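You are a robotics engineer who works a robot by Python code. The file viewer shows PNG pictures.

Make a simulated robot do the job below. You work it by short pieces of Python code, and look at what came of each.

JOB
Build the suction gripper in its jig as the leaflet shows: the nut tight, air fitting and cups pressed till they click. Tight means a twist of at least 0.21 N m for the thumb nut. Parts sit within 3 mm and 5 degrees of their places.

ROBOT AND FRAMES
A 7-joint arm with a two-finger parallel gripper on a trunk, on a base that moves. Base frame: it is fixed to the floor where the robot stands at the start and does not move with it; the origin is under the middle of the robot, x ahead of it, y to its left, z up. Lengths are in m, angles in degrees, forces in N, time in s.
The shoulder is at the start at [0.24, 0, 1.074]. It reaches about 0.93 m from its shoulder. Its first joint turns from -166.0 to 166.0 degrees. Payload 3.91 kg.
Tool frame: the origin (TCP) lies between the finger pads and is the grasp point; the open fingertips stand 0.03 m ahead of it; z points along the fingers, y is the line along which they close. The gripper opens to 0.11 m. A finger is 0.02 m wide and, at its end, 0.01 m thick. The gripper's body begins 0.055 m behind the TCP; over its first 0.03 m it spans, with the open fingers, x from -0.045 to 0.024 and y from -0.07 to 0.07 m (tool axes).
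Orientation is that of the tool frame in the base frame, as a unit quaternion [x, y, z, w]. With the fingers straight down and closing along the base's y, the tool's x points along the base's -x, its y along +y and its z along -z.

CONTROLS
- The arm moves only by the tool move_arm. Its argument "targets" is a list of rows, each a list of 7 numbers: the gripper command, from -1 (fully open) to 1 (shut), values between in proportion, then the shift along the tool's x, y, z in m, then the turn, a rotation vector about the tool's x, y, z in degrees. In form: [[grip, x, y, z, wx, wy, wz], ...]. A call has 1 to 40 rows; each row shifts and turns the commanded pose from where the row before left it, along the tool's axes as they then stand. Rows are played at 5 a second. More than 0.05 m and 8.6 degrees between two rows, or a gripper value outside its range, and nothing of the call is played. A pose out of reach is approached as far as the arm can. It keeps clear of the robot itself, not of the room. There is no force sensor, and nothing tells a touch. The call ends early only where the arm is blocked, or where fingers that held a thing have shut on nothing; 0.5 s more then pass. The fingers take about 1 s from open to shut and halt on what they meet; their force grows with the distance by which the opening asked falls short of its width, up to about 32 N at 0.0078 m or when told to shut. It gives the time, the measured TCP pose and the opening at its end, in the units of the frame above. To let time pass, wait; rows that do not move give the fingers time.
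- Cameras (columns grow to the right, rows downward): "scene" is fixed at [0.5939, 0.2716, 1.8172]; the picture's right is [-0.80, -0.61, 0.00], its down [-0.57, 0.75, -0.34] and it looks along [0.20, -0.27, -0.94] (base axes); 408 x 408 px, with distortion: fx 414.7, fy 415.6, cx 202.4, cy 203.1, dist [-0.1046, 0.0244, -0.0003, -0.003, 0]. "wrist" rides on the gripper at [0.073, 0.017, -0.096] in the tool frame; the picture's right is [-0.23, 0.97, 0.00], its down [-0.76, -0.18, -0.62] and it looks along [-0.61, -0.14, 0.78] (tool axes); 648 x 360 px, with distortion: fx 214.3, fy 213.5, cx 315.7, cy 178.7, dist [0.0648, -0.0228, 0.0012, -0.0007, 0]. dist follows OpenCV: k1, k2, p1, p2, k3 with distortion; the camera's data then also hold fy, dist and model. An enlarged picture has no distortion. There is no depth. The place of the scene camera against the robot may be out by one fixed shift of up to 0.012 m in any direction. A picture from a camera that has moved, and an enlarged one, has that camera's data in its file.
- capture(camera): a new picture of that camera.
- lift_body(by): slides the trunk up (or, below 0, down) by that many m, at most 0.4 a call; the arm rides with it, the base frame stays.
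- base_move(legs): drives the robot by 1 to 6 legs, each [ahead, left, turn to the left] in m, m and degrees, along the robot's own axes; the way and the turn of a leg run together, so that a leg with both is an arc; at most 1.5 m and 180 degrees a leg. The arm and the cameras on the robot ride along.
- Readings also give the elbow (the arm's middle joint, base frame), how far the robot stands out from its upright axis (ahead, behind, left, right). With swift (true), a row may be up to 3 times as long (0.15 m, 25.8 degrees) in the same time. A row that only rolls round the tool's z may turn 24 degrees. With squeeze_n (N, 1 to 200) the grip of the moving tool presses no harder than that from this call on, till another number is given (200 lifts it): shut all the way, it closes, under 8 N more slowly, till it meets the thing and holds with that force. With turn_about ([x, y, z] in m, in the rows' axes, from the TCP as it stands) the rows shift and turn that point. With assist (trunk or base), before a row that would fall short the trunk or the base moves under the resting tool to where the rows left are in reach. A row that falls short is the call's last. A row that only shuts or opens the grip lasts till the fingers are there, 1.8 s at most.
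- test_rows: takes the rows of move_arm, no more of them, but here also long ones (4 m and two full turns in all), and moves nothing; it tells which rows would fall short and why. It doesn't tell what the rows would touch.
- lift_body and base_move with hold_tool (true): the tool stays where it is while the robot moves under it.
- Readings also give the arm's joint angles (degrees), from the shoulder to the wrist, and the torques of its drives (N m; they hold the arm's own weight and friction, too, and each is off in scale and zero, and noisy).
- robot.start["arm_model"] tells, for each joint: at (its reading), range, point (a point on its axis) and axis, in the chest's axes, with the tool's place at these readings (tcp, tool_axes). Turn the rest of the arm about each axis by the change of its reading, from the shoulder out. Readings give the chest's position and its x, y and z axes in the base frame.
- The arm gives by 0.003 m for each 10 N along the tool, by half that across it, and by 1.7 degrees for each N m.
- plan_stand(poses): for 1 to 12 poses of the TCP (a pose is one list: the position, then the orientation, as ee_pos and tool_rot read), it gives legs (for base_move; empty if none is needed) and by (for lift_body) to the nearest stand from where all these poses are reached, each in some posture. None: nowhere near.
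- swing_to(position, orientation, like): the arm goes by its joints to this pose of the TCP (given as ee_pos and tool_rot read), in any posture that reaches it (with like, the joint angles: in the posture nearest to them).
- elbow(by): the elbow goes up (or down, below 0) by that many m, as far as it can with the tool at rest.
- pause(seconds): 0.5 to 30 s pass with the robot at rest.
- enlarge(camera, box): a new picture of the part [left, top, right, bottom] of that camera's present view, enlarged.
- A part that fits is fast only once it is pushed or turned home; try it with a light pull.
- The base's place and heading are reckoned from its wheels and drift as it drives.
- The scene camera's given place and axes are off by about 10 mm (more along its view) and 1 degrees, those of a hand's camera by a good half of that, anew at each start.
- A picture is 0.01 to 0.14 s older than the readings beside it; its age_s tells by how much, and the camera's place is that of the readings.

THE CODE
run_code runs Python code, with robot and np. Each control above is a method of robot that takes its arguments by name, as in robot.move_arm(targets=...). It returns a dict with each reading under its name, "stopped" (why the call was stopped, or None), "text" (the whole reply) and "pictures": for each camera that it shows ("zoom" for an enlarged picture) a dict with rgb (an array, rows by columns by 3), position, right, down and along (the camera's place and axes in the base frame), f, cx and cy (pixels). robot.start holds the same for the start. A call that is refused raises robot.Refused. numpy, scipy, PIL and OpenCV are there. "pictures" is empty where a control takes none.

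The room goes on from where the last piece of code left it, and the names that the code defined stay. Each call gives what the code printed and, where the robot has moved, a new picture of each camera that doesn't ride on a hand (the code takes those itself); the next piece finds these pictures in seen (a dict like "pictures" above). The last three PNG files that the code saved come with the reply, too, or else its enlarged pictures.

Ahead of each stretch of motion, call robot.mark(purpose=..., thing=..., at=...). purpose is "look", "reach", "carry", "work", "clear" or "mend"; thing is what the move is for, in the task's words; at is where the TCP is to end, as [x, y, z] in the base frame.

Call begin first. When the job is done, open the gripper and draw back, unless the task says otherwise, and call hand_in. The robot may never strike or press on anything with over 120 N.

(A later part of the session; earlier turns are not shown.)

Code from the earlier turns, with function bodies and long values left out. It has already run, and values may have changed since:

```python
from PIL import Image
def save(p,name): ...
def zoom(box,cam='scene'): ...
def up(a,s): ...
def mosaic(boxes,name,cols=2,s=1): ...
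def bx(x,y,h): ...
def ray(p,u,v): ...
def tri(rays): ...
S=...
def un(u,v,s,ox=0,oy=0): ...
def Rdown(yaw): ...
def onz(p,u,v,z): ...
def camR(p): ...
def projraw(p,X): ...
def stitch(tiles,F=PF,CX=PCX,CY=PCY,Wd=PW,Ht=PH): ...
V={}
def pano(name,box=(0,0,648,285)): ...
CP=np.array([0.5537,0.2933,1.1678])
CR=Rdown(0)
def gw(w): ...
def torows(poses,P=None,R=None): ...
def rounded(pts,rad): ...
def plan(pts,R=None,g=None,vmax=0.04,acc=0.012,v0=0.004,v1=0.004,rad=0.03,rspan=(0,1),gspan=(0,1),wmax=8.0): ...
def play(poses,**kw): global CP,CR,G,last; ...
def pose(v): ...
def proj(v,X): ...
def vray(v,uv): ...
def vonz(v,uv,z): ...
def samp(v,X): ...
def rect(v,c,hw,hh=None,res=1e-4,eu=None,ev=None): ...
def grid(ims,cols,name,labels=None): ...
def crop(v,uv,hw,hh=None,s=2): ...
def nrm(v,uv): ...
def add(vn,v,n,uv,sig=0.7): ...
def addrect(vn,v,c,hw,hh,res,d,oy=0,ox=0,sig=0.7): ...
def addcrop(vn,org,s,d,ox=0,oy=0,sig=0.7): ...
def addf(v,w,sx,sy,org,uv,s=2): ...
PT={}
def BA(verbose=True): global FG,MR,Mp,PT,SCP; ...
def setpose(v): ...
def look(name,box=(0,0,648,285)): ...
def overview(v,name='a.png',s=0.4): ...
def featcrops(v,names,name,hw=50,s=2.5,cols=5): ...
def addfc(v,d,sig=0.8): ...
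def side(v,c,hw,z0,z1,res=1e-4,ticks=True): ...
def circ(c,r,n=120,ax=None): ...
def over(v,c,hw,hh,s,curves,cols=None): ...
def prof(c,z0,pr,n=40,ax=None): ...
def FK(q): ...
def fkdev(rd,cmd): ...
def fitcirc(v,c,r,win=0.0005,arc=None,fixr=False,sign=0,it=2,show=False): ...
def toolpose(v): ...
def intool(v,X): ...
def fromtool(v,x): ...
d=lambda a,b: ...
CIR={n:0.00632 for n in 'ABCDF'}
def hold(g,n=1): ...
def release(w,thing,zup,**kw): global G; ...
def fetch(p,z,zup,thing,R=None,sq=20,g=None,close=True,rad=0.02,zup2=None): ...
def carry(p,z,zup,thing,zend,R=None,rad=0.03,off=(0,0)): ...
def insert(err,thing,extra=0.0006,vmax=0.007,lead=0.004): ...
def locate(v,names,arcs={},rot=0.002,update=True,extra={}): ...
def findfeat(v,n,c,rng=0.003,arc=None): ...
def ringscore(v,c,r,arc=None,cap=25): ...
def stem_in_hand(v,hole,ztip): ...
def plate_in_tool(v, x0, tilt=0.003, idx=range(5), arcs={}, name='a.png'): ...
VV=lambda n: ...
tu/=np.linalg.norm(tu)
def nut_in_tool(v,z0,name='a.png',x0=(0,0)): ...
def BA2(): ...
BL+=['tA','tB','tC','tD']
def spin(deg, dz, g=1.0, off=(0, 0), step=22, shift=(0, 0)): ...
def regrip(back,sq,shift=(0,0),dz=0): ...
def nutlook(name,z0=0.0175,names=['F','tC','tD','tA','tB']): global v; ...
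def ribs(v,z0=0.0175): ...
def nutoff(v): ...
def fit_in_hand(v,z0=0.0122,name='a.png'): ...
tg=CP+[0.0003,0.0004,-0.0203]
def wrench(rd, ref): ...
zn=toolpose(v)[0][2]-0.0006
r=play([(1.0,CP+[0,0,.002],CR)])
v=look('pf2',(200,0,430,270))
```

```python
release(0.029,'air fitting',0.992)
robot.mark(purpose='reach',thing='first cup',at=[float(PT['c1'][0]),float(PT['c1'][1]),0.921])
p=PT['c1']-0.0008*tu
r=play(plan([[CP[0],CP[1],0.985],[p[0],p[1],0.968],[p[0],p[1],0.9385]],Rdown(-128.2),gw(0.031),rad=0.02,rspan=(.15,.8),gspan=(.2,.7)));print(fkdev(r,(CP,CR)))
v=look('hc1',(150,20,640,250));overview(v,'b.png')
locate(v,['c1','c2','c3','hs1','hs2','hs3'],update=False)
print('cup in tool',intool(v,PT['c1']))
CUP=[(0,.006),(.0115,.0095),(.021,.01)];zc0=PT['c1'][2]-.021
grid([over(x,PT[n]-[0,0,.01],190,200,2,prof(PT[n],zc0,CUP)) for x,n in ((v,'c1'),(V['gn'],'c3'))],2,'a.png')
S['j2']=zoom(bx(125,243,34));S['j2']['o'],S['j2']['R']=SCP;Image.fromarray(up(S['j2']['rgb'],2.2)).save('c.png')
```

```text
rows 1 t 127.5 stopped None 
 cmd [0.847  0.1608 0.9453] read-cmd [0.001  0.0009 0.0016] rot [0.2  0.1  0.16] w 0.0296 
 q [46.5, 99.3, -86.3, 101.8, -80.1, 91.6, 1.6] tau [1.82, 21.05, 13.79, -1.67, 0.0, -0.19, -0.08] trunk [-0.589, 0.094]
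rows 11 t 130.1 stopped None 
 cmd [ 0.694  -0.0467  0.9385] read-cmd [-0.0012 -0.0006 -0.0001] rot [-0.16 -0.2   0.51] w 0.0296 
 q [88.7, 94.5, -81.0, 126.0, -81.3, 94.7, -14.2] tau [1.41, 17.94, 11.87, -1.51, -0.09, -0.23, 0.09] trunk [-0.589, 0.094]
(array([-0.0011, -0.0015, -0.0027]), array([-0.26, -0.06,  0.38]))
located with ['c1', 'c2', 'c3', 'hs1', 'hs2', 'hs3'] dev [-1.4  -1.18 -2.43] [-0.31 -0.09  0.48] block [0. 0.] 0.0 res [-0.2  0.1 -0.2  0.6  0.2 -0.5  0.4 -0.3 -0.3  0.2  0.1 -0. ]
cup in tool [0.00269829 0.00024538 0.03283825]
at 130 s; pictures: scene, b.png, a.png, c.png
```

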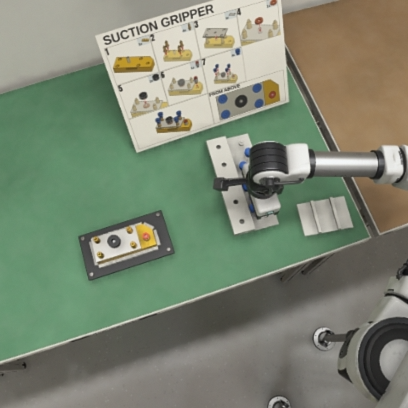

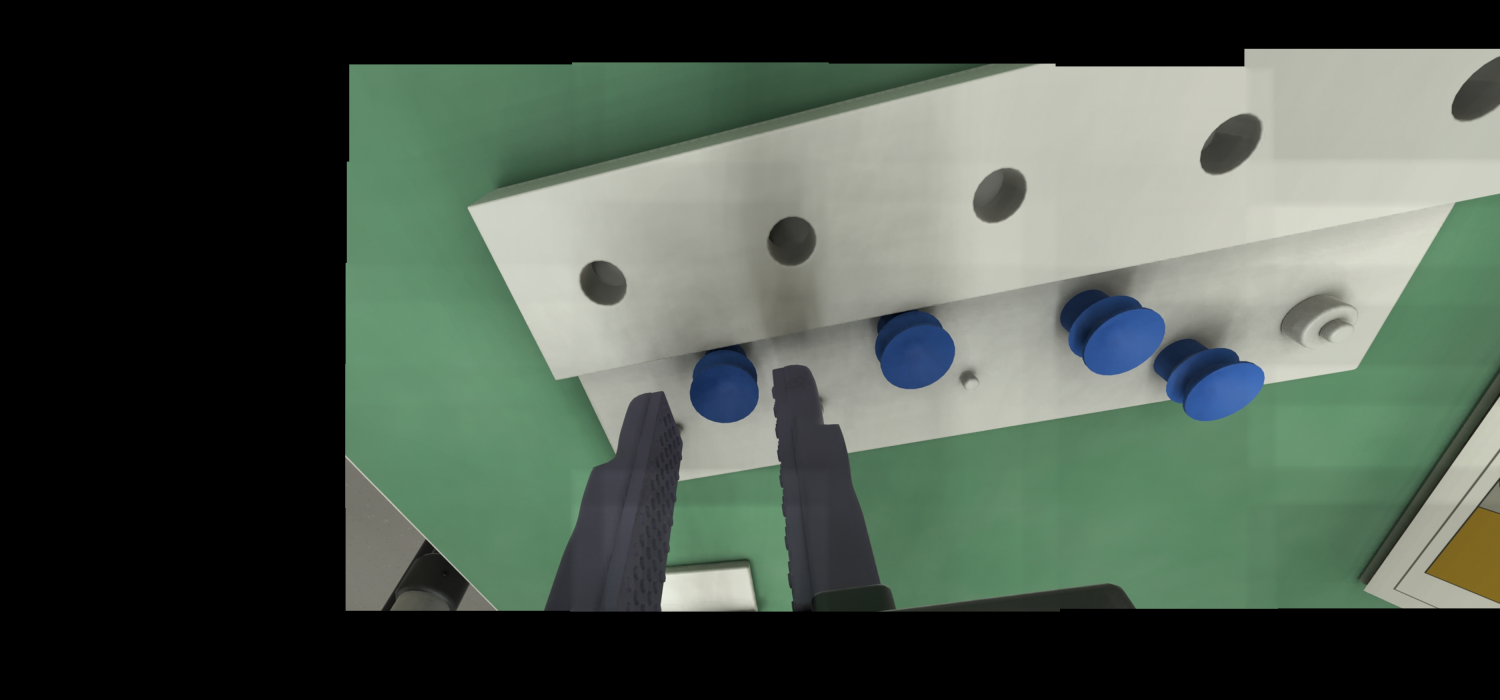

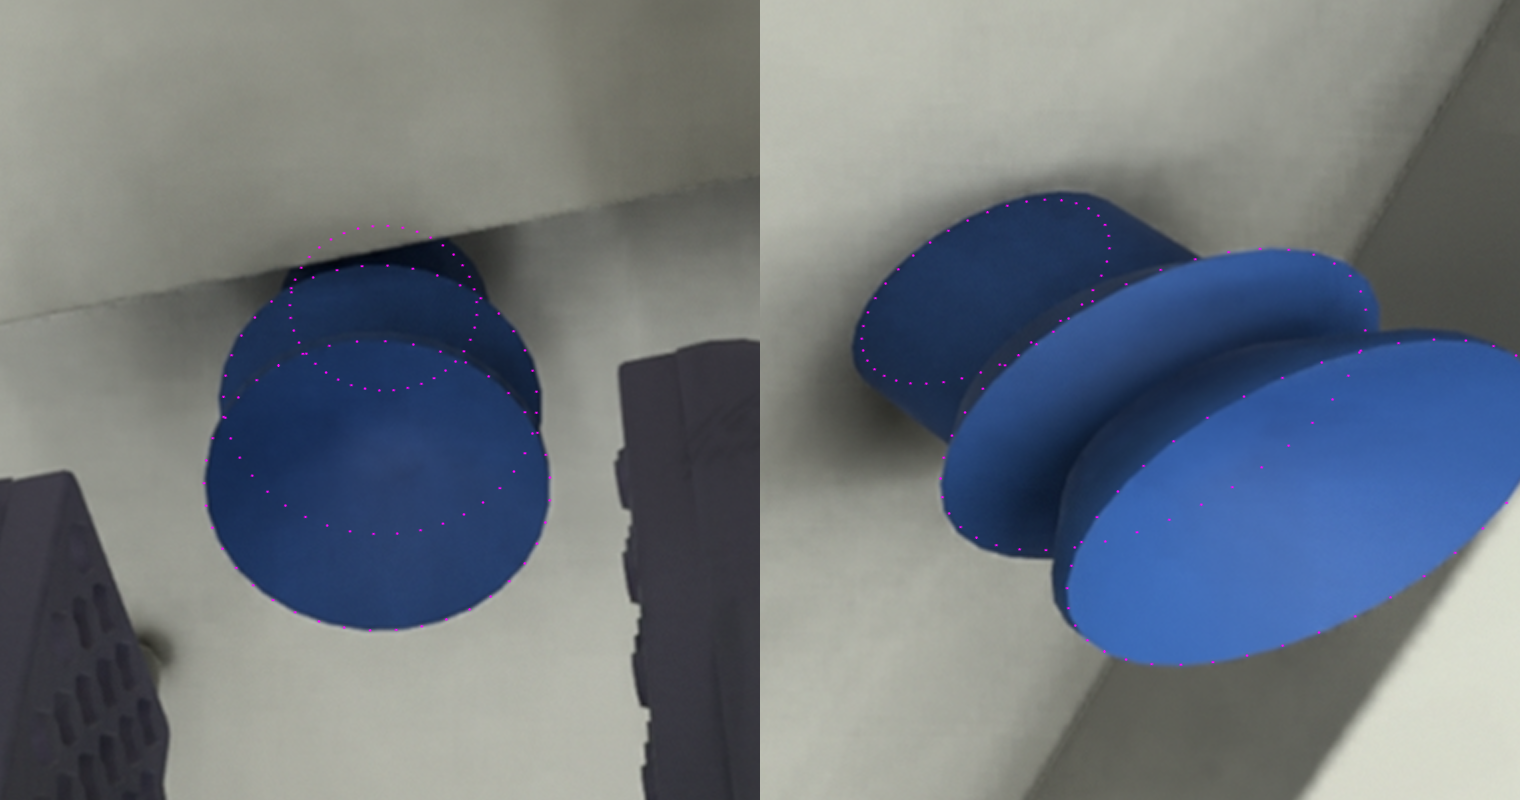

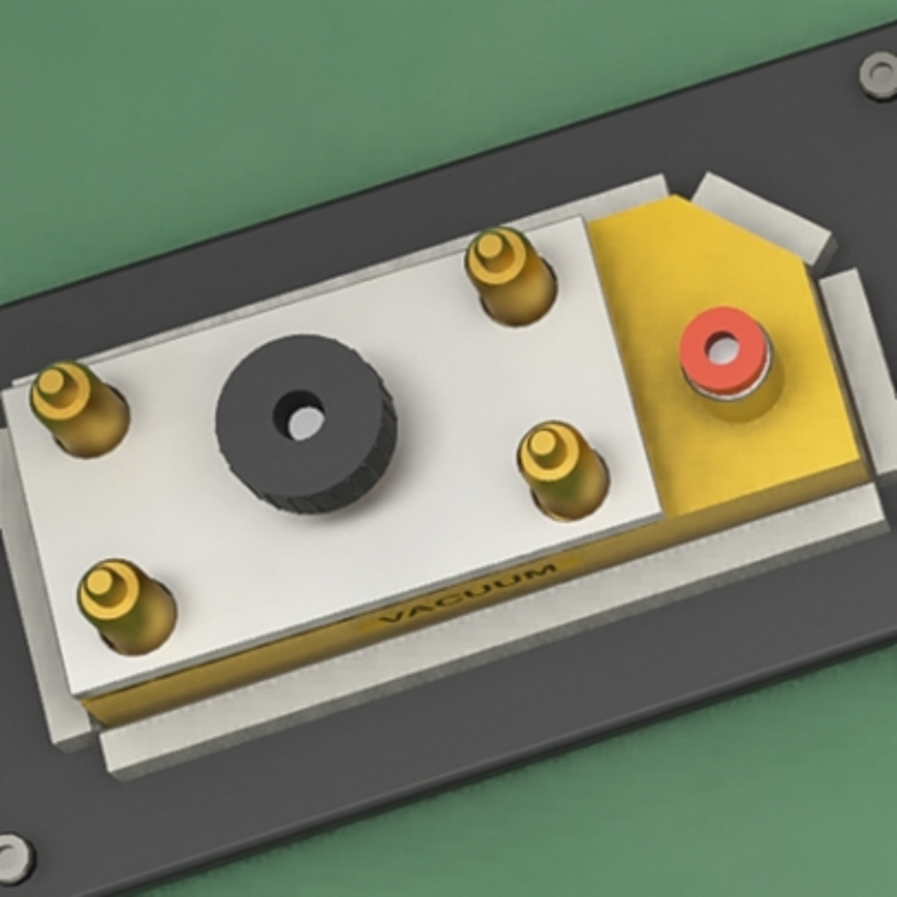

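```python
def grab_cup(n,thing,xt=0.0009):
    x=intool(v,PT[n]);tg=CP+CR.apply(x-[xt,0,0.0172])
    robot.mark(purpose='reach',thing=thing,at=tg.tolist())
    ps=plan([[tg[0],tg[1],CP[2]-0.005],tg],g=gw(0.027),vmax=0.008,rad=0.002,gspan=(.6,1));ps.append((1.0,ps[-1][1],ps[-1][2]))
    r=play(ps,squeeze_n=7);print(fkdev(r,(CP,CR)));return r
CUPR=[(0,.0100,[(-50,65),(125,235)]),(.0094,.0097,[(-45,60)]),(.021,.0065,[(-45,50)])]
def cup_in_hand(v,z0=0.0172,name='a.png',extra=[]):
    c,rr,q=findfeat(v,'cup',fromtool(v,[0,0,z0]),0.004,arc=[(110,250)]);ax=toolpose(v)[1][:,2]
    out=[]
    for k,(h,r0,arc) in enumerate(CUPR):
        cc,r1,q=fitcirc(v,c+ax*h,r0,0.0004 if k==0 else 0.0008,arc=arc,fixr=k>0);out.append((cc,r1));print('  ring',k,(intool(v,cc)*1e3).round(2),round(r1*1e3,3),round(q,2))
        if k==0: c=cc
    im=over(v,out[2][0],220,240,2,[circ(a,b,40) for a,b in out]+extra,[(255,0,255)]*3+[(0,255,255)]*len(extra));grid([(255*(im/255.)**0.75).astype(np.uint8)],1,name)
    return [o[0] for o in out]
grab_cup('c1','first cup')
v=look('gc1',(200,50,560,230))
locate(v,['c2','c3','hs1','hs2','hs3'],update=False)
zc=intool(v,PT['c1']);print(zc)
cs=cup_in_hand(v,zc[2])
for n in 'ABCD':
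    c_,rr,q=findfeat(S['j2'],'tip',PT['t'+n],0.001);print(n,((c_-PT['t'+n])*1e3).round(2),round(rr*1e3,2),q)
print(findfeat(S['j2'],'nut',PT['stud']+[0,0,.0062],0.001)[0]-PT['stud'],findfeat(S['j2'],'fit',PT['F']+[0,0,.0212],0.001)[0]-PT['F'])
```

```text
rows 4 t 131.7 stopped None 
 cmd [ 0.6953 -0.0454  0.9229] read-cmd [-0.0015  0.0001 -0.0008] rot [-0.26  0.    0.05] w 0.0192 
 q [88.1, 93.3, -82.5, 126.2, -83.1, 94.2, -13.2] tau [1.55, 18.45, 12.28, -1.1, 0.04, -0.22, 0.03] trunk [-0.589, 0.094]
(array([-0.0001,  0.0002,  0.0002]), array([-0.23, -0.03, -0.06]))
located with ['c2', 'c3', 'hs1', 'hs2', 'hs3'] dev [-0.9  -0.01 -1.78] [-0.32 -0.05  0.01] block [0. 0.] 0.0 res [-0.1  0.5  0.3 -0.5  0.3 -0.3 -0.2  0.1 -0.1  0.2]
[-0.00037156  0.00037906  0.01785631]
  ring 0 [-0.02  0.   17.86] 9.944 0.95
  ring 1 [-0.04 -0.06 27.26] 9.7 0.71
  ring 2 [ 0.47 -0.86 38.85] 6.5 0.53
A [-0.03  0.08  0.  ] 2.04 1.0
B [-0.07 -0.04  0.  ] 2.04 1.0
C [0.06 0.03 0.  ] 2.05 1.0
D [ 0.1  -0.12  0.  ] 2.02 1.0
[ 0.00019773 -0.00028597  0.0062    ] [ 0.00007117 -0.00024348  0.0212    ]
at 132 s; pictures: scene, a.png
```

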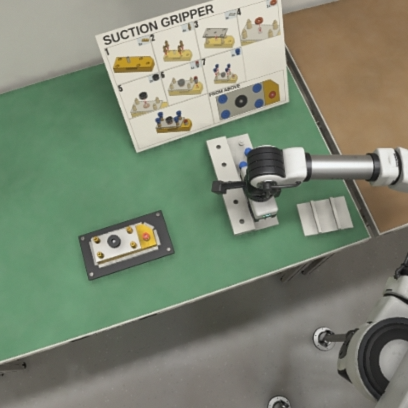

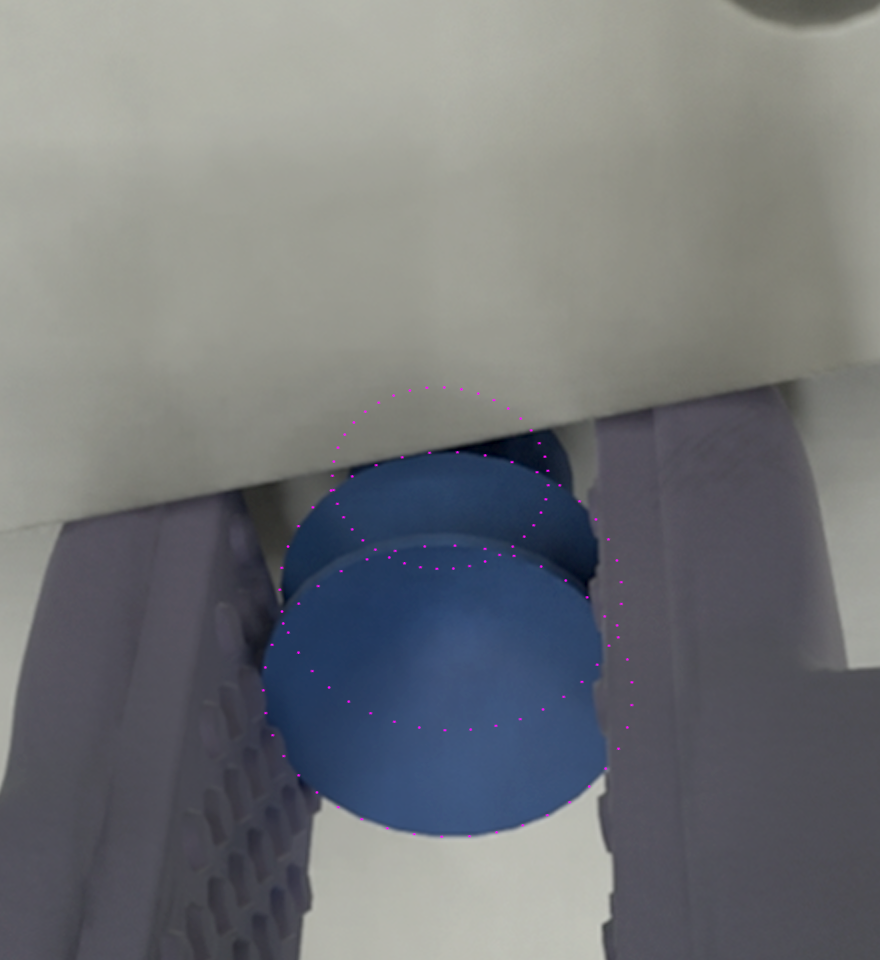

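```python
for n in 'ABCD': PT['t'+n]=findfeat(S['j2'],'tip',PT['t'+n],0.001)[0]
PT['nutc']=findfeat(S['j2'],'nut',PT['stud']+[0,0,.0062],0.001)[0];PT['fitc']=findfeat(S['j2'],'fit',PT['F']+[0,0,.0212],0.001)[0]
CIR.update(nutc=.0043,fitc=.0029);BL+=['nutc','fitc']
def carry_cup(n,thing,yaw,zup=1.003):
    p=PT['t'+n]+[0.0005,-0.0009,0]
    robot.mark(purpose='carry',thing=thing,at=[float(p[0]),float(p[1]),0.973])
    r=play(hold(1.0)+plan([[CP[0],CP[1],zup],[p[0],p[1],zup],[p[0],p[1],0.986]],Rdown(yaw),rad=0.035,rspan=(.2,.85)),squeeze_n=200);print(fkdev(r,(CP,CR)));return r
def cup_vs(n,z0):
    cs=cup_in_hand(v,z0,extra=[circ(PT['t'+n]-[0,0,.007],.0047,30),circ(PT['t'+n],.002,16)])
    print('vs tip',[((c-PT['t'+n])*1e3).round(2) for c in cs])
    o,d=vray(v,proj(v,cs[0]));t=((PT['t'+n]-o)[:2]@d[:2])/(d[:2]@d[:2]);print('top on axis',((o+t*d-PT['t'+n])*1e3).round(2));return cs
carry_cup('A','first cup',-126)
v=look('kA',(110,0,520,280));overview(v,'b.png')
locate(v,['tB','scnl','scfl'])
cs=cup_vs('A',0.0179)
```

```text
rows 15 t 135.2 stopped None 
 cmd [0.9298 0.2336 0.986 ] read-cmd [-0.0005  0.0029 -0.0012] rot [0. 0. 0.] w 0.0183 
 q [27.8, 102.8, -87.9, 77.0, -78.1, 94.9, -4.0] tau [1.66, 24.82, 13.24, -1.14, -0.02, -0.29, 0.02] trunk [-0.589, 0.094]
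(array([-0.0001,  0.0025,  0.0006]), array([-0.13, -0.07, -0.08]))
located with ['tB', 'scnl', 'scfl'] dev [-0.57  2.5  -1.69] [-0.13 -0.05 -0.03] block [-0.15  0.01] 0.05 res [ 0.  -0.   0.1  0.1 -0.1 -0.1]
  ring 0 [-0.09 -0.03 17.9 ] 9.967 0.91
  ring 1 [-0.18 -0.03 27.3 ] 9.7 0.94
  ring 2 [ 0.01  0.28 38.9 ] 6.5 1.0
vs tip [array([ 0.05,  1.46, 24.74]), array([ 0.  ,  1.36, 15.34]), array([0.38, 1.31, 3.74])]
top on axis [-0.7   0.87 23.51]
at 135 s; pictures: scene, b.png, a.png
```

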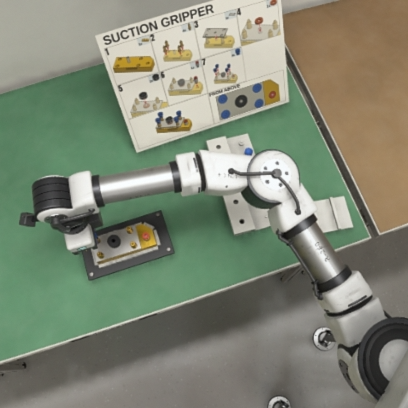

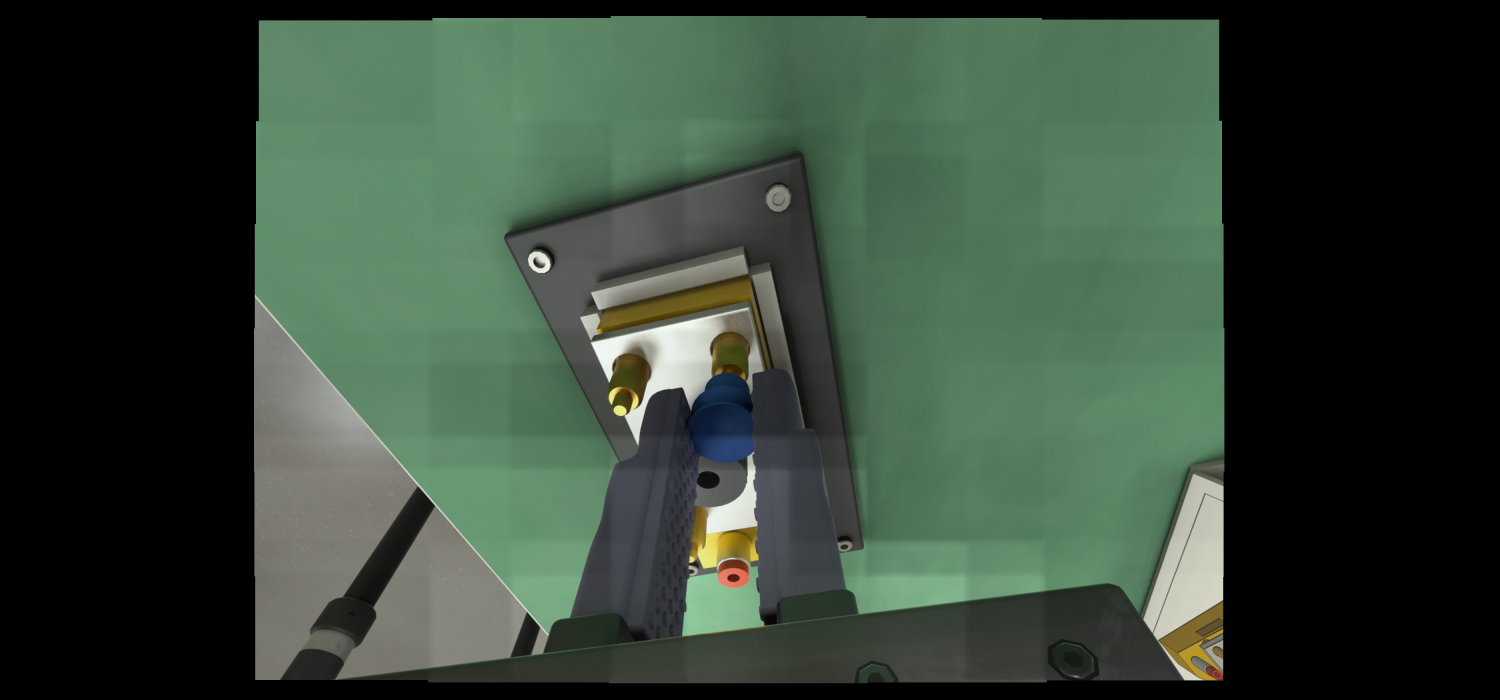

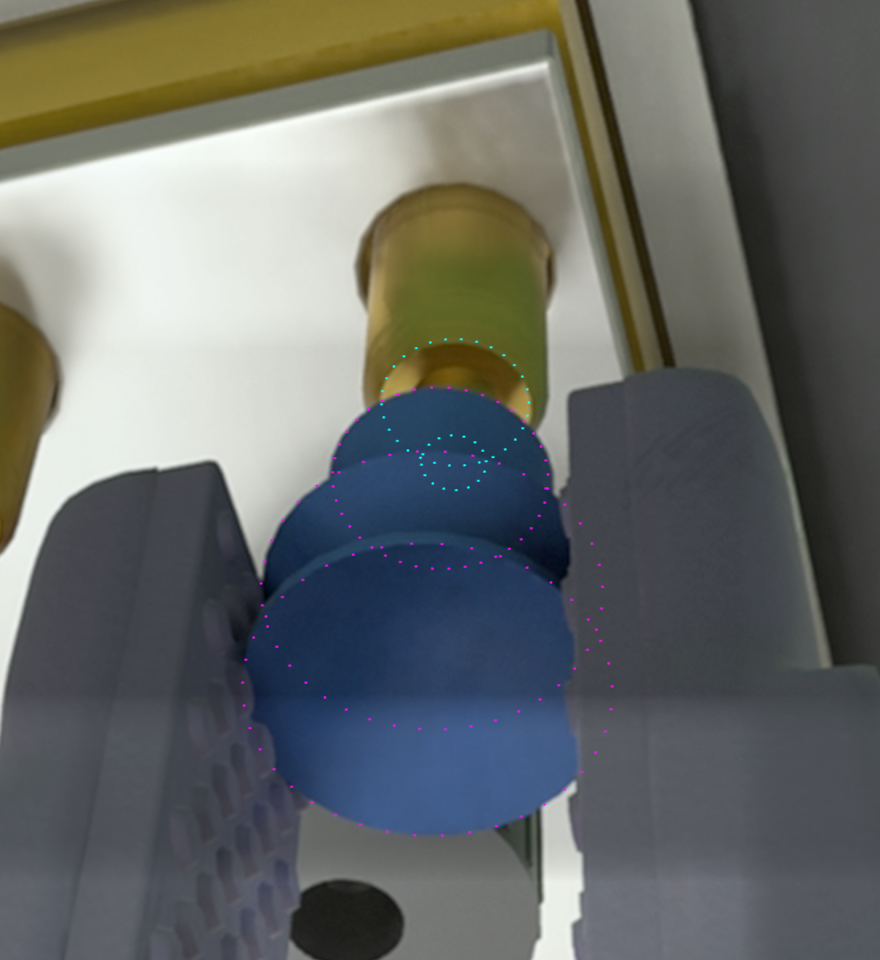

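```python
locate(v,['tB','scnl','scfl','nutc','fitc'])
cs=cup_vs('A',0.0179)
tg=CP+[-0.0002,-0.0008,-0.0028]
robot.mark(purpose='carry',thing='first cup',at=[float(tg[0]),float(tg[1]),0.973])
r=play([(1.0,tg,CR)]);print(fkdev(r,(CP,CR)))
v=look('kA2',(200,60,420,280))
locate(v,['tB','scnl','scfl','nutc','fitc'])
cs=cup_vs('A',0.0179)
```

```text
located with ['tB', 'scnl', 'scfl', 'nutc', 'fitc'] dev [-0.54  2.48 -1.72] [-0.12 -0.03 -0.03] block [-0.09 -0.03] -0.06 res [-0.1  0.4  0.1  0.1 -0.1 -0.   0.3 -1.3 -0.2  0.2]
  ring 0 [-0.09 -0.02 17.9 ] 9.966 0.89
  ring 1 [-0.18 -0.02 27.3 ] 9.7 0.94
  ring 2 [ 0.01  0.28 38.9 ] 6.5 1.0
vs tip [array([ 0.14,  1.5 , 24.71]), array([ 0.09,  1.41, 15.31]), array([0.46, 1.36, 3.71])]
top on axis [-0.68  0.85 23.36]
rows 1 t 135.6 stopped None 
 cmd [0.9296 0.2328 0.9832] read-cmd [-0.0013  0.0035  0.0006] rot [0. 0. 0.] w 0.0183 
 q [28.0, 102.6, -87.9, 77.4, -78.2, 94.7, -3.9] tau [1.95, 24.83, 13.16, -1.55, -0.1, -0.28, -0.08] trunk [-0.589, 0.094]
(array([-0.0009,  0.0033,  0.0013]), array([-0.03, -0.07,  0.  ]))
located with ['tB', 'scnl', 'scfl', 'nutc', 'fitc'] dev [-1.22  2.58 -0.75] [-0.08 -0.04 -0.03] block [-0.   -0.01] 0.01 res [-0.1  0.3  0.1 -0.1 -0.1  0.1  0.3 -1.2 -0.2  0.3]
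  ring 0 [-0.07 -0.06 17.9 ] 9.965 0.92
  ring 1 [-0.15 -0.02 27.3 ] 9.7 0.94
  ring 2 [ 0.08  0.3  38.9 ] 6.5 1.0
vs tip [array([-0.76,  0.86, 22.88]), array([-0.77,  0.76, 13.48]), array([-0.37,  0.74,  1.88])]
top on axis [-0.72  0.9  22.95]
at 136 s; pictures: scene, a.png
```

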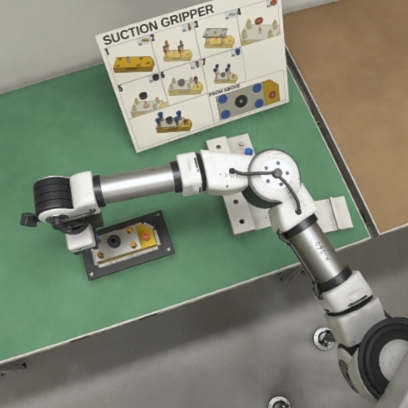

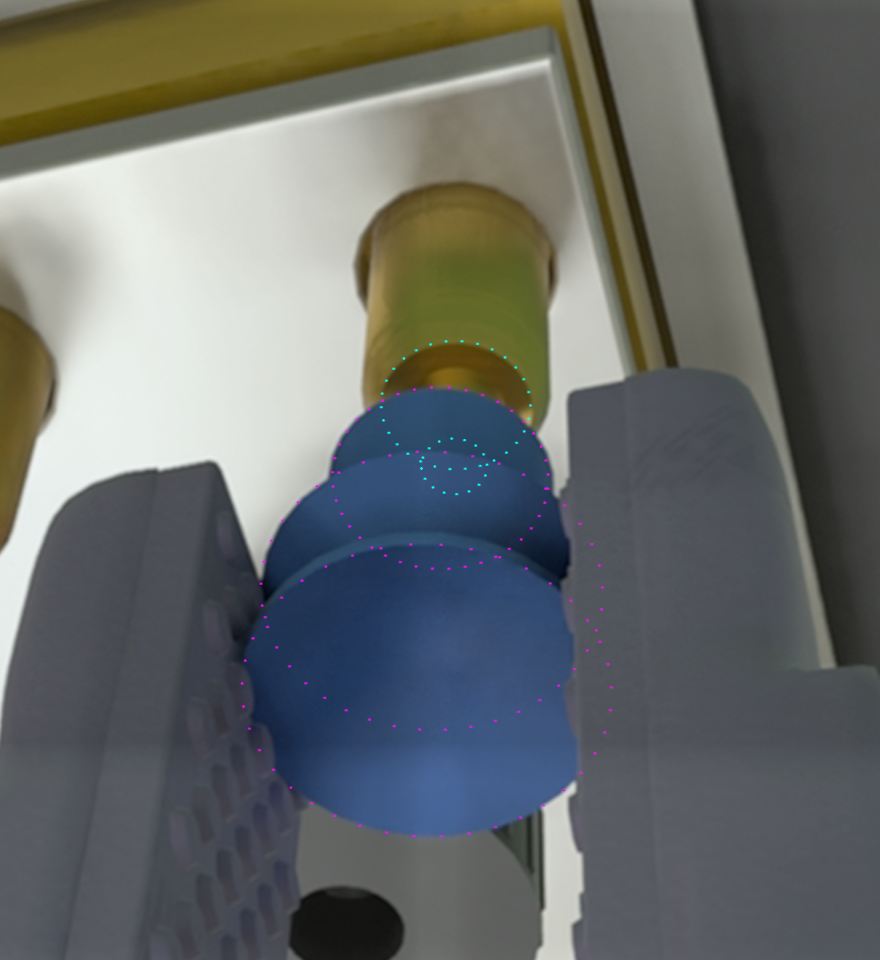

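```python
tg=CP+[0.0003,-0.0006,-0.0078]
robot.mark(purpose='work',thing='first cup',at=[float(tg[0]),float(tg[1]),0.973])
r=play([(1.0,np.array([tg[0],tg[1],CP[2]-dz]),CR) for dz in (0.001,0.004,0.0078)]);print(fkdev(r,(CP,CR)));print('force',wrench(r,V['kA2']['read']))
v=look('kA3',(200,60,420,280))
locate(v,['tB','scnl','scfl','nutc','fitc'])
cs=cup_vs('A',0.0179)
```

```text
rows 3 t 136.6 stopped None 
 cmd [0.9299 0.2322 0.9754] read-cmd [-0.0013  0.0034 -0.0001] rot [0. 0. 0.] w 0.0183 
 q [28.3, 102.0, -88.3, 77.8, -78.5, 94.1, -3.9] tau [2.11, 24.13, 12.15, -1.68, 0.14, 0.49, -0.15] trunk [-0.589, 0.094]
(array([-0.0011,  0.0023,  0.0012]), array([ 0.1 ,  0.06, -0.01]))
force [-3.2 -2.  -1. ]
located with ['tB', 'scnl', 'scfl', 'nutc', 'fitc'] dev [-1.11  2.2  -1.23] [ 0.08  0.08 -0.05] block [-0.04 -0.07] -0.03 res [-0.2  0.4  0.1 -0.1 -0.1  0.1  0.6 -1.3 -0.2  0.3]
  ring 0 [-0.09 -0.06 17.9 ] 9.978 0.91
  ring 1 [-0.16 -0.   27.3 ] 9.7 0.94
  ring 2 [ 0.04  0.24 38.9 ] 6.5 1.0
vs tip [array([-0.37,  0.01, 14.59]), array([-0.37, -0.07,  5.19]), array([-0.07, -0.04, -6.41])]
top on axis [-0.15  0.18 14.95]
at 137 s; pictures: scene, a.png
```

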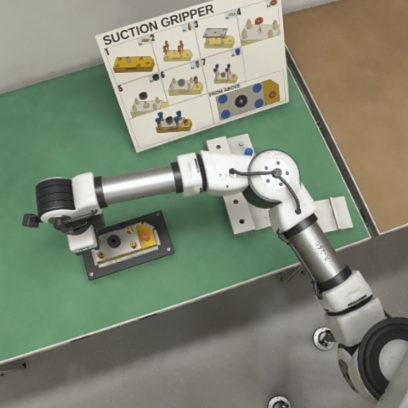

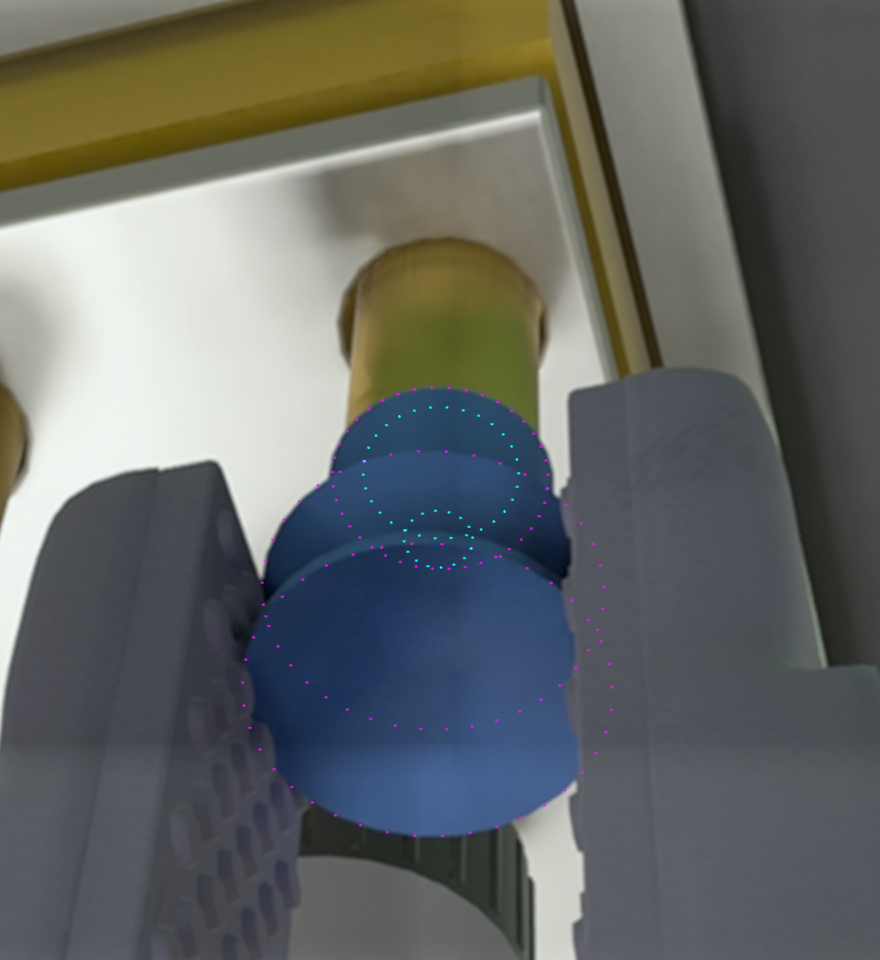

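```python
Zc=CP[2]
robot.mark(purpose='work',thing='first cup',at=(CP-[0,0,.001]).tolist())
r=play([(1.0,CP+[0.0003,0.0002,-dz],CR) for dz in (0.002,0.0045,0.0065)]);print(fkdev(r,(CP,CR)));print('force',wrench(r,V['kA2']['read']))
v=look('kA4',(200,60,420,280))
locate(v,['tB','scnl','scfl','nutc','fitc'])
cs=cup_vs('A',0.0179)
```

```text
rows 3 t 137.3 stopped None 
 cmd [0.9302 0.2324 0.9689] read-cmd [-0.0015  0.0032  0.006 ] rot [ 0.21 -0.15  0.  ] w 0.0183 
 q [28.3, 101.9, -88.4, 77.8, -78.7, 93.9, -3.9] tau [3.52, 17.91, 5.29, -1.13, -0.16, 0.49, 0.01] trunk [-0.589, 0.094]
(array([-0.0006,  0.0019,  0.0063]), array([ 0.09, -0.09, -0.05]))
force [ -2.   -3.3 -16.9]
located with ['tB', 'scnl', 'scfl', 'nutc', 'fitc'] dev [-1.29  2.12  4.84] [ 0.14 -0.07 -0.04] block [-0.02  0.02] -0.01 res [-0.2  0.5  0.  -0.  -0.1  0.   0.6 -1.3 -0.3  0.1]
  ring 0 [-0.11 -0.06 17.9 ] 9.985 0.91
  ring 1 [-0.2  -0.03 27.3 ] 9.7 0.94
  ring 2 [-0.02  0.14 38.9 ] 6.5 1.0
vs tip [array([-0.19,  0.12, 14.16]), array([-0.21,  0.05,  4.76]), array([ 0.05,  0.12, -6.84])]
top on axis [-0.13  0.17 14.27]
at 137 s; pictures: scene, a.png
```

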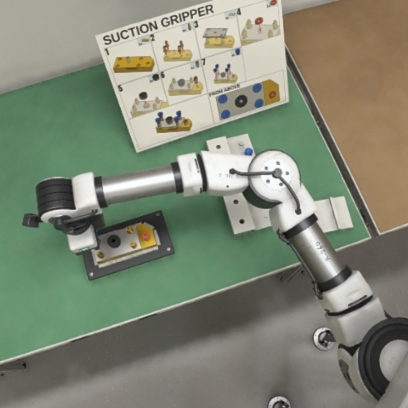

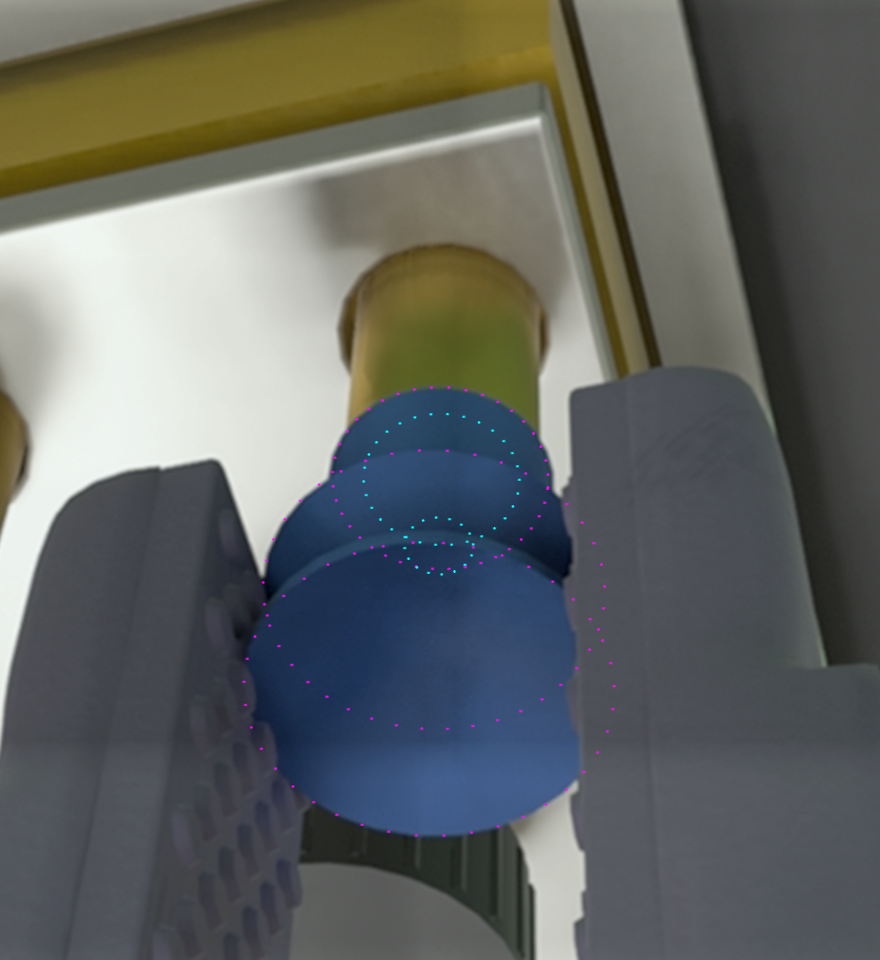

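```python
robot.mark(purpose='work',thing='first cup',at=(CP+[0,0,.0073]).tolist())
r=play([(1.0,CP+[0,0,dz],CR) for dz in (0.003,0.006,0.0073)]);print(fkdev(r,(CP,CR)));print('force',wrench(r,V['kA2']['read']))
v=look('kA5',(200,60,420,280))
locate(v,['tB','scnl','scfl','nutc','fitc'])
cs=cup_vs('A',0.0179)
```

```text
rows 3 t 138.1 stopped None 
 cmd [0.9302 0.2324 0.9762] read-cmd [-0.0013  0.0032 -0.0013] rot [ 0.15 -0.05  0.  ] w 0.0183 
 q [28.3, 102.0, -88.3, 77.8, -78.5, 94.0, -3.9] tau [2.95, 26.41, 13.17, -1.37, 0.11, 0.75, 0.04] trunk [-0.589, 0.094]
(array([-0.0012,  0.0024,  0.0004]), array([ 0.18, -0.01, -0.01]))
force [-4.  -3.1  2.9]
located with ['tB', 'scnl', 'scfl', 'nutc', 'fitc'] dev [-1.16  2.05 -2.48] [ 0.17  0.01 -0.04] block [-0.   -0.02] 0.02 res [-0.2  0.4  0.1 -0.1 -0.1  0.1  0.6 -1.3 -0.3  0.2]
  ring 0 [-0.14 -0.06 17.9 ] 10.005 0.88
  ring 1 [-0.22 -0.04 27.3 ] 9.7 0.91
  ring 2 [-0.06  0.08 38.9 ] 6.5 1.0
vs tip [array([-0.1 ,  0.04, 14.14]), array([-0.13, -0.01,  4.74]), array([ 0.06,  0.08, -6.86])]
top on axis [-0.06  0.07 14.21]
at 138 s; pictures: scene, a.png
```

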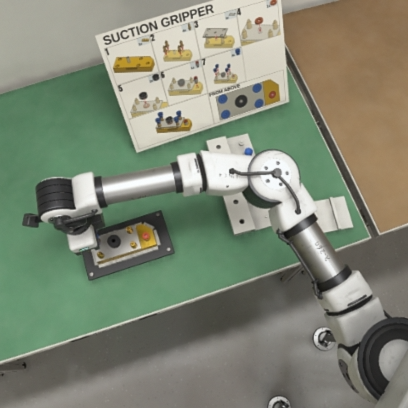

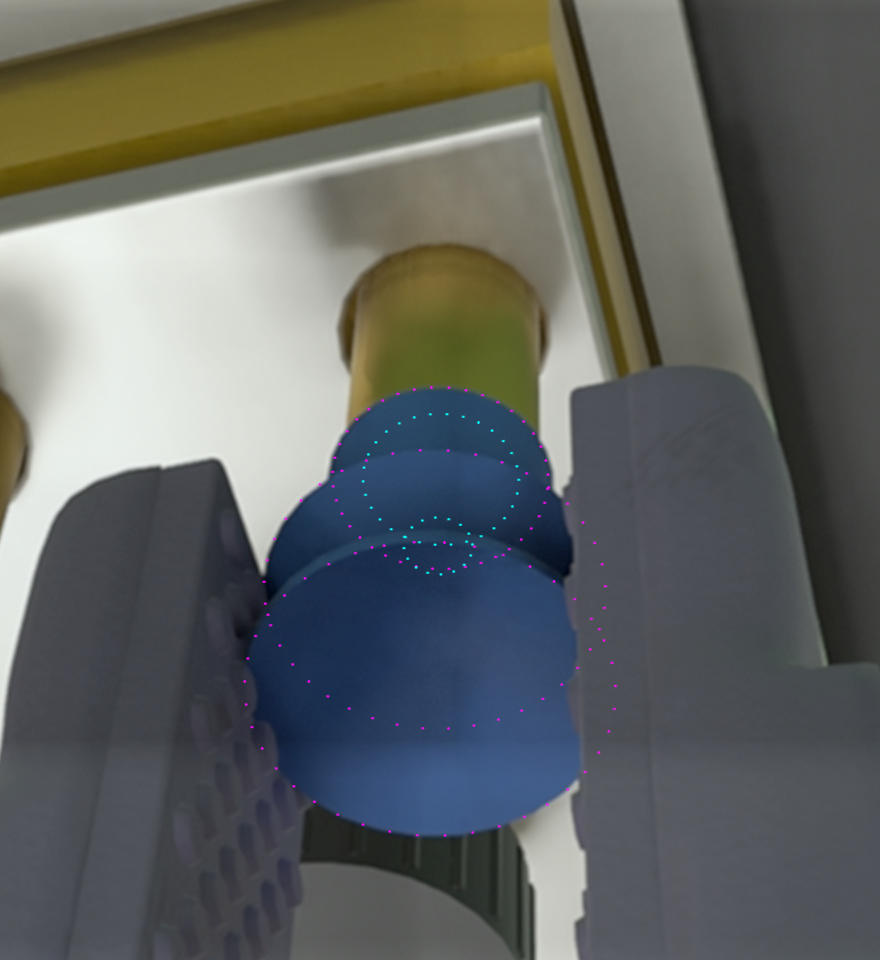

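```python
robot.mark(purpose='work',thing='first cup',at=(CP+[0.0005,0.0004,.001]).tolist())
r=play([(1.0,CP+[0.0005,0.0004,0.001],CR)]);print(fkdev(r,(CP,CR)));print('force',wrench(r,V['kA2']['read']))
v=look('kA6',(200,60,420,280))
locate(v,['tB','scnl','scfl','nutc','fitc'])
cs=cup_vs('A',0.0179)
```

```text
rows 1 t 138.5 stopped None 
 cmd [0.9307 0.2328 0.9772] read-cmd [-0.0018  0.0029 -0.0023] rot [ 0.15 -0.05  0.  ] w 0.0183 
 q [28.3, 102.0, -88.4, 77.7, -78.5, 94.0, -3.9] tau [1.95, 25.57, 13.37, -2.13, -0.09, 0.03, -0.04] trunk [-0.589, 0.094]
(array([-0.0013,  0.0012, -0.0011]), array([ 0.11,  0.03, -0.13]))
force [-0.9 -1.1  1.6]
located with ['tB', 'scnl', 'scfl', 'nutc', 'fitc'] dev [-1.67  1.68 -3.55] [ 0.15  0.06 -0.07] block [-0.03  0.05] -0.03 res [-0.2  0.5  0.1  0.  -0.1 -0.1  0.6 -1.3 -0.3  0.2]
  ring 0 [-0.14 -0.06 17.9 ] 10.011 0.89
  ring 1 [-0.22 -0.03 27.3 ] 9.7 0.91
  ring 2 [-0.05  0.07 38.9 ] 6.5 1.0
vs tip [array([-0.1 ,  0.04, 14.08]), array([-0.13, -0.01,  4.68]), array([ 0.04,  0.08, -6.92])]
top on axis [-0.06  0.07 14.15]
at 139 s; pictures: scene, a.png
```

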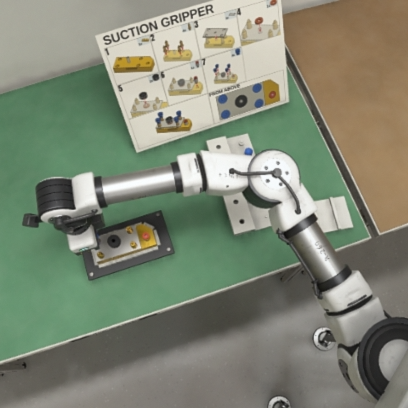

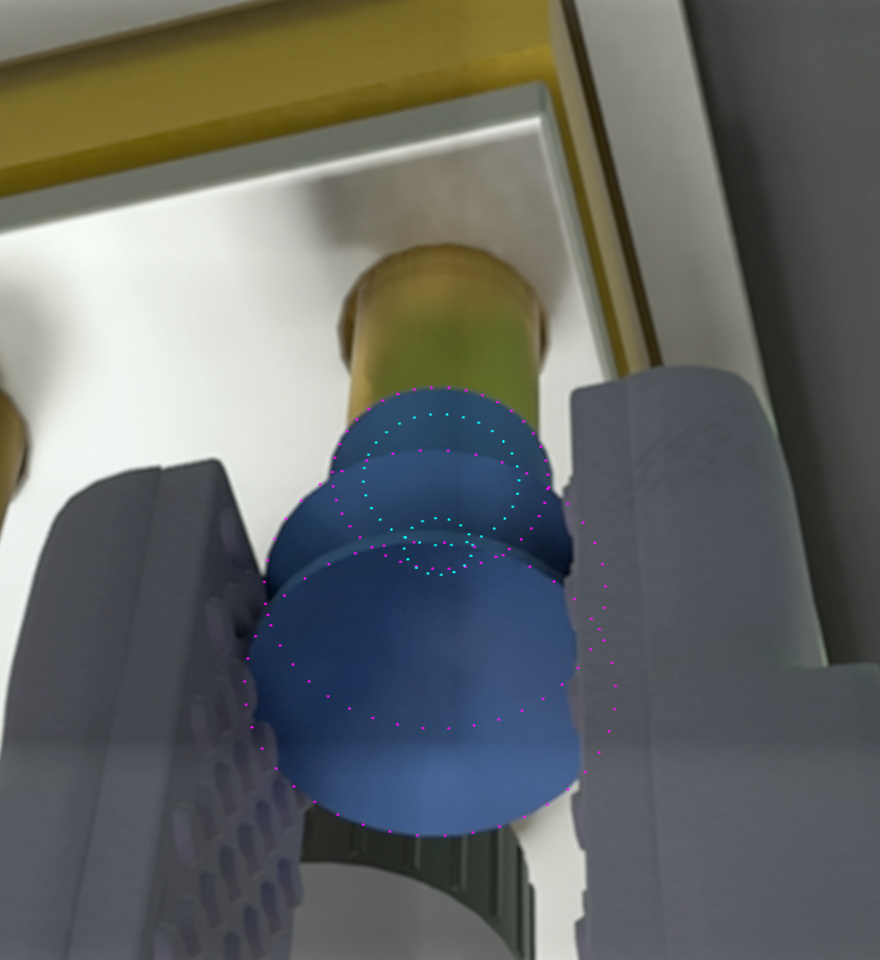

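```python
robot.mark(purpose='work',thing='first cup',at=(CP+[0,0,.0013]).tolist())
r=play([(1.0,CP+[0,0,0.0013],CR)]);print(fkdev(r,(CP,CR)));print('force',wrench(r,V['kA2']['read']))
v=look('kA7',(200,60,420,280))
locate(v,['tB','scnl','scfl','nutc','fitc'])
cs=cup_vs('A',0.0179)
```

```text
rows 1 t 139.1 stopped None 
 cmd [0.9307 0.2328 0.9785] read-cmd [-0.0017  0.0027 -0.0032] rot [0.15 0.21 0.  ] w 0.0183 
 q [28.2, 102.0, -88.3, 77.6, -78.4, 94.2, -4.0] tau [2.21, 29.27, 16.28, -2.51, -0.54, -0.35, 0.09] trunk [-0.589, 0.094]
(array([-0.0017,  0.0019, -0.0016]), array([ 0.13,  0.18, -0.  ]))
force [ 1.8 -0.9  8.9]
located with ['tB', 'scnl', 'scfl', 'nutc', 'fitc'] dev [-1.52  1.62 -4.46] [ 0.08  0.22 -0.02] block [-0.17 -0.17] 0.09 res [-0.1  0.3  0.1 -0.  -0.1  0.1  0.3 -1.7 -0.2  0.4]
  ring 0 [-0.14 -0.08 17.9 ] 10.015 0.89
  ring 1 [-0.2  -0.03 27.3 ] 9.7 0.91
  ring 2 [-0.01  0.05 38.9 ] 6.5 1.0
vs tip [array([ 0.19,  0.08, 14.47]), array([0.16, 0.02, 5.07]), array([ 0.29,  0.15, -6.53])]
top on axis [ 0.03 -0.04 14.21]
at 139 s; pictures: scene, a.png
```

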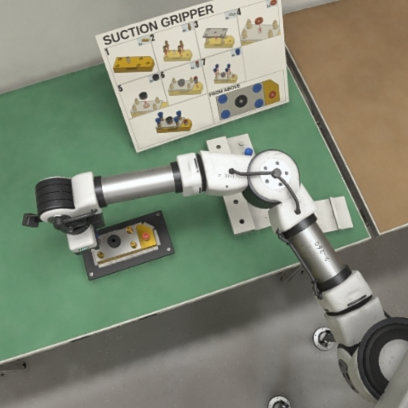

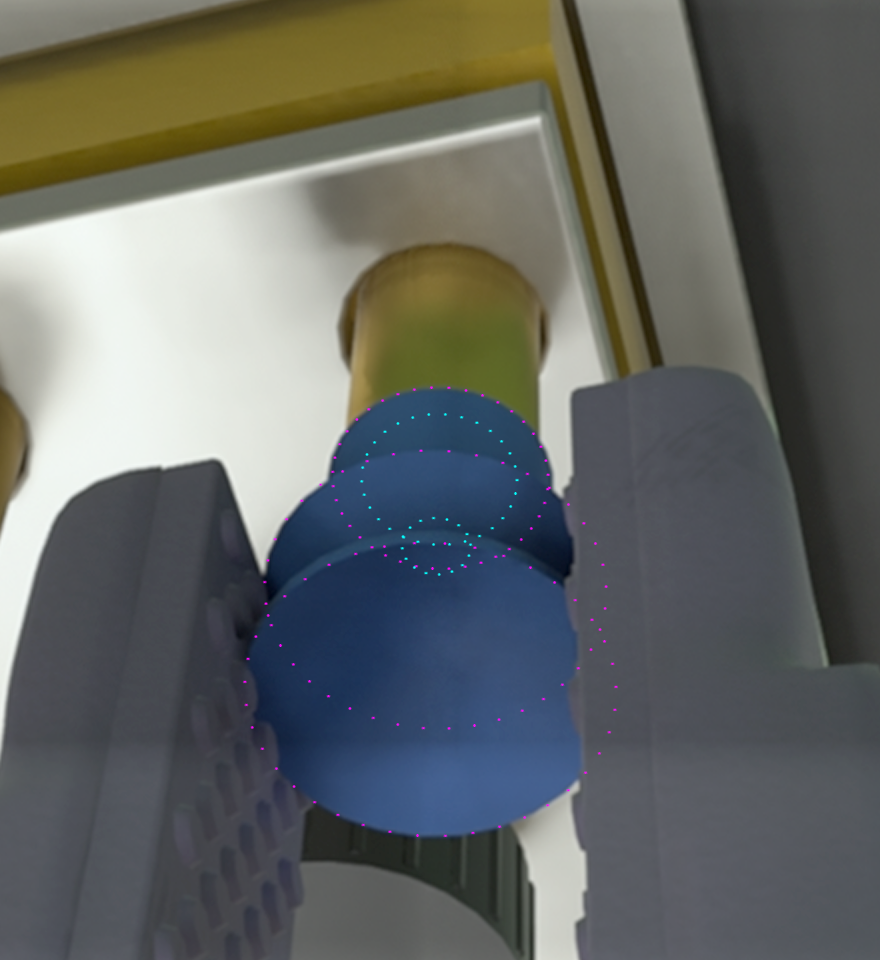

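```python
def to_cup(n,thing,yaw,du=0.0008,zup=1.006):
    robot.mark(purpose='reach',thing=thing,at=[float(PT[n][0]),float(PT[n][1]),0.921])
    p=PT[n]-du*tu+[0.0007,0,0]
    r=play(plan([[CP[0],CP[1],zup],[p[0],p[1],0.985],[p[0],p[1],0.9395]],Rdown(yaw),gw(0.031),rad=0.02,rspan=(.15,.8),gspan=(.2,.7)));print(fkdev(r,(CP,CR)))
release(0.028,'first cup',1.006)
to_cup('c2','second cup',-128.2)
v=look('hc2',(150,20,600,250));overview(v,'b.png')
locate(v,['c2','c3','c4','hs2','hs3','hs4'],update=False)
print('cup in tool',intool(v,PT['c2']))
def scenejig(name='c.png'):
    s=zoom(bx(123,242,36));s['o'],s['R']=SCP;Image.fromarray(up(s['rgb'],2.2)).save(name);return s
s=scenejig()
for n in ['tB','tC','tD','nutc','fitc']:
    c_,rr,q=findfeat(s,n,PT[n],0.001);print(n,((c_-PT[n])*1e3).round(2),round(rr*1e3,2),q);PT[n]=c_
```

```text
rows 1 t 140.0 stopped None 
 cmd [0.9307 0.2328 0.9785] read-cmd [-0.0022  0.002  -0.0003] rot [0.1  0.05 0.  ] w 0.0281 
 q [28.2, 102.2, -88.2, 77.5, -78.4, 94.3, -4.0] tau [1.64, 24.56, 12.82, -1.53, -0.01, -0.11, -0.05] trunk [-0.589, 0.094]
rows 14 t 143.2 stopped None 
 cmd [ 0.7379 -0.0803  0.9395] read-cmd [0.001  0.0015 0.001 ] rot [0.05 0.15 0.05] w 0.0313 
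 q [84.6, 95.9, -82.9, 115.3, -81.5, 93.9, -20.5] tau [0.62, 19.56, 13.07, -1.22, -0.02, -0.2, 0.08] trunk [-0.589, 0.094]
(array([ 0.0007,  0.0017, -0.0011]), array([0.08, 0.11, 0.04]))
located with ['c2', 'c3', 'c4', 'hs2', 'hs3', 'hs4'] dev [ 0.33  1.25 -0.99] [0.05 0.1  0.08] block [0. 0.] 0.0 res [-0.5  0.5  0.3 -0.1  0.  -0.2  0.5 -0.4 -0.6  0.2  0.1  0. ]
cup in tool [-0.00080828  0.0000321   0.03524399]
tB [0.59 0.42 0.  ] 2.05 1.0
tC [0.72 0.4  0.  ] 2.04 1.0
tD [0.66 0.4  0.  ] 2.04 1.0
nutc [0.65 0.44 0.  ] 4.31 0.9333333333333333
fitc [0.66 0.37 0.  ] 2.92 0.9166666666666666
at 143 s; pictures: scene, b.png, c.png
```

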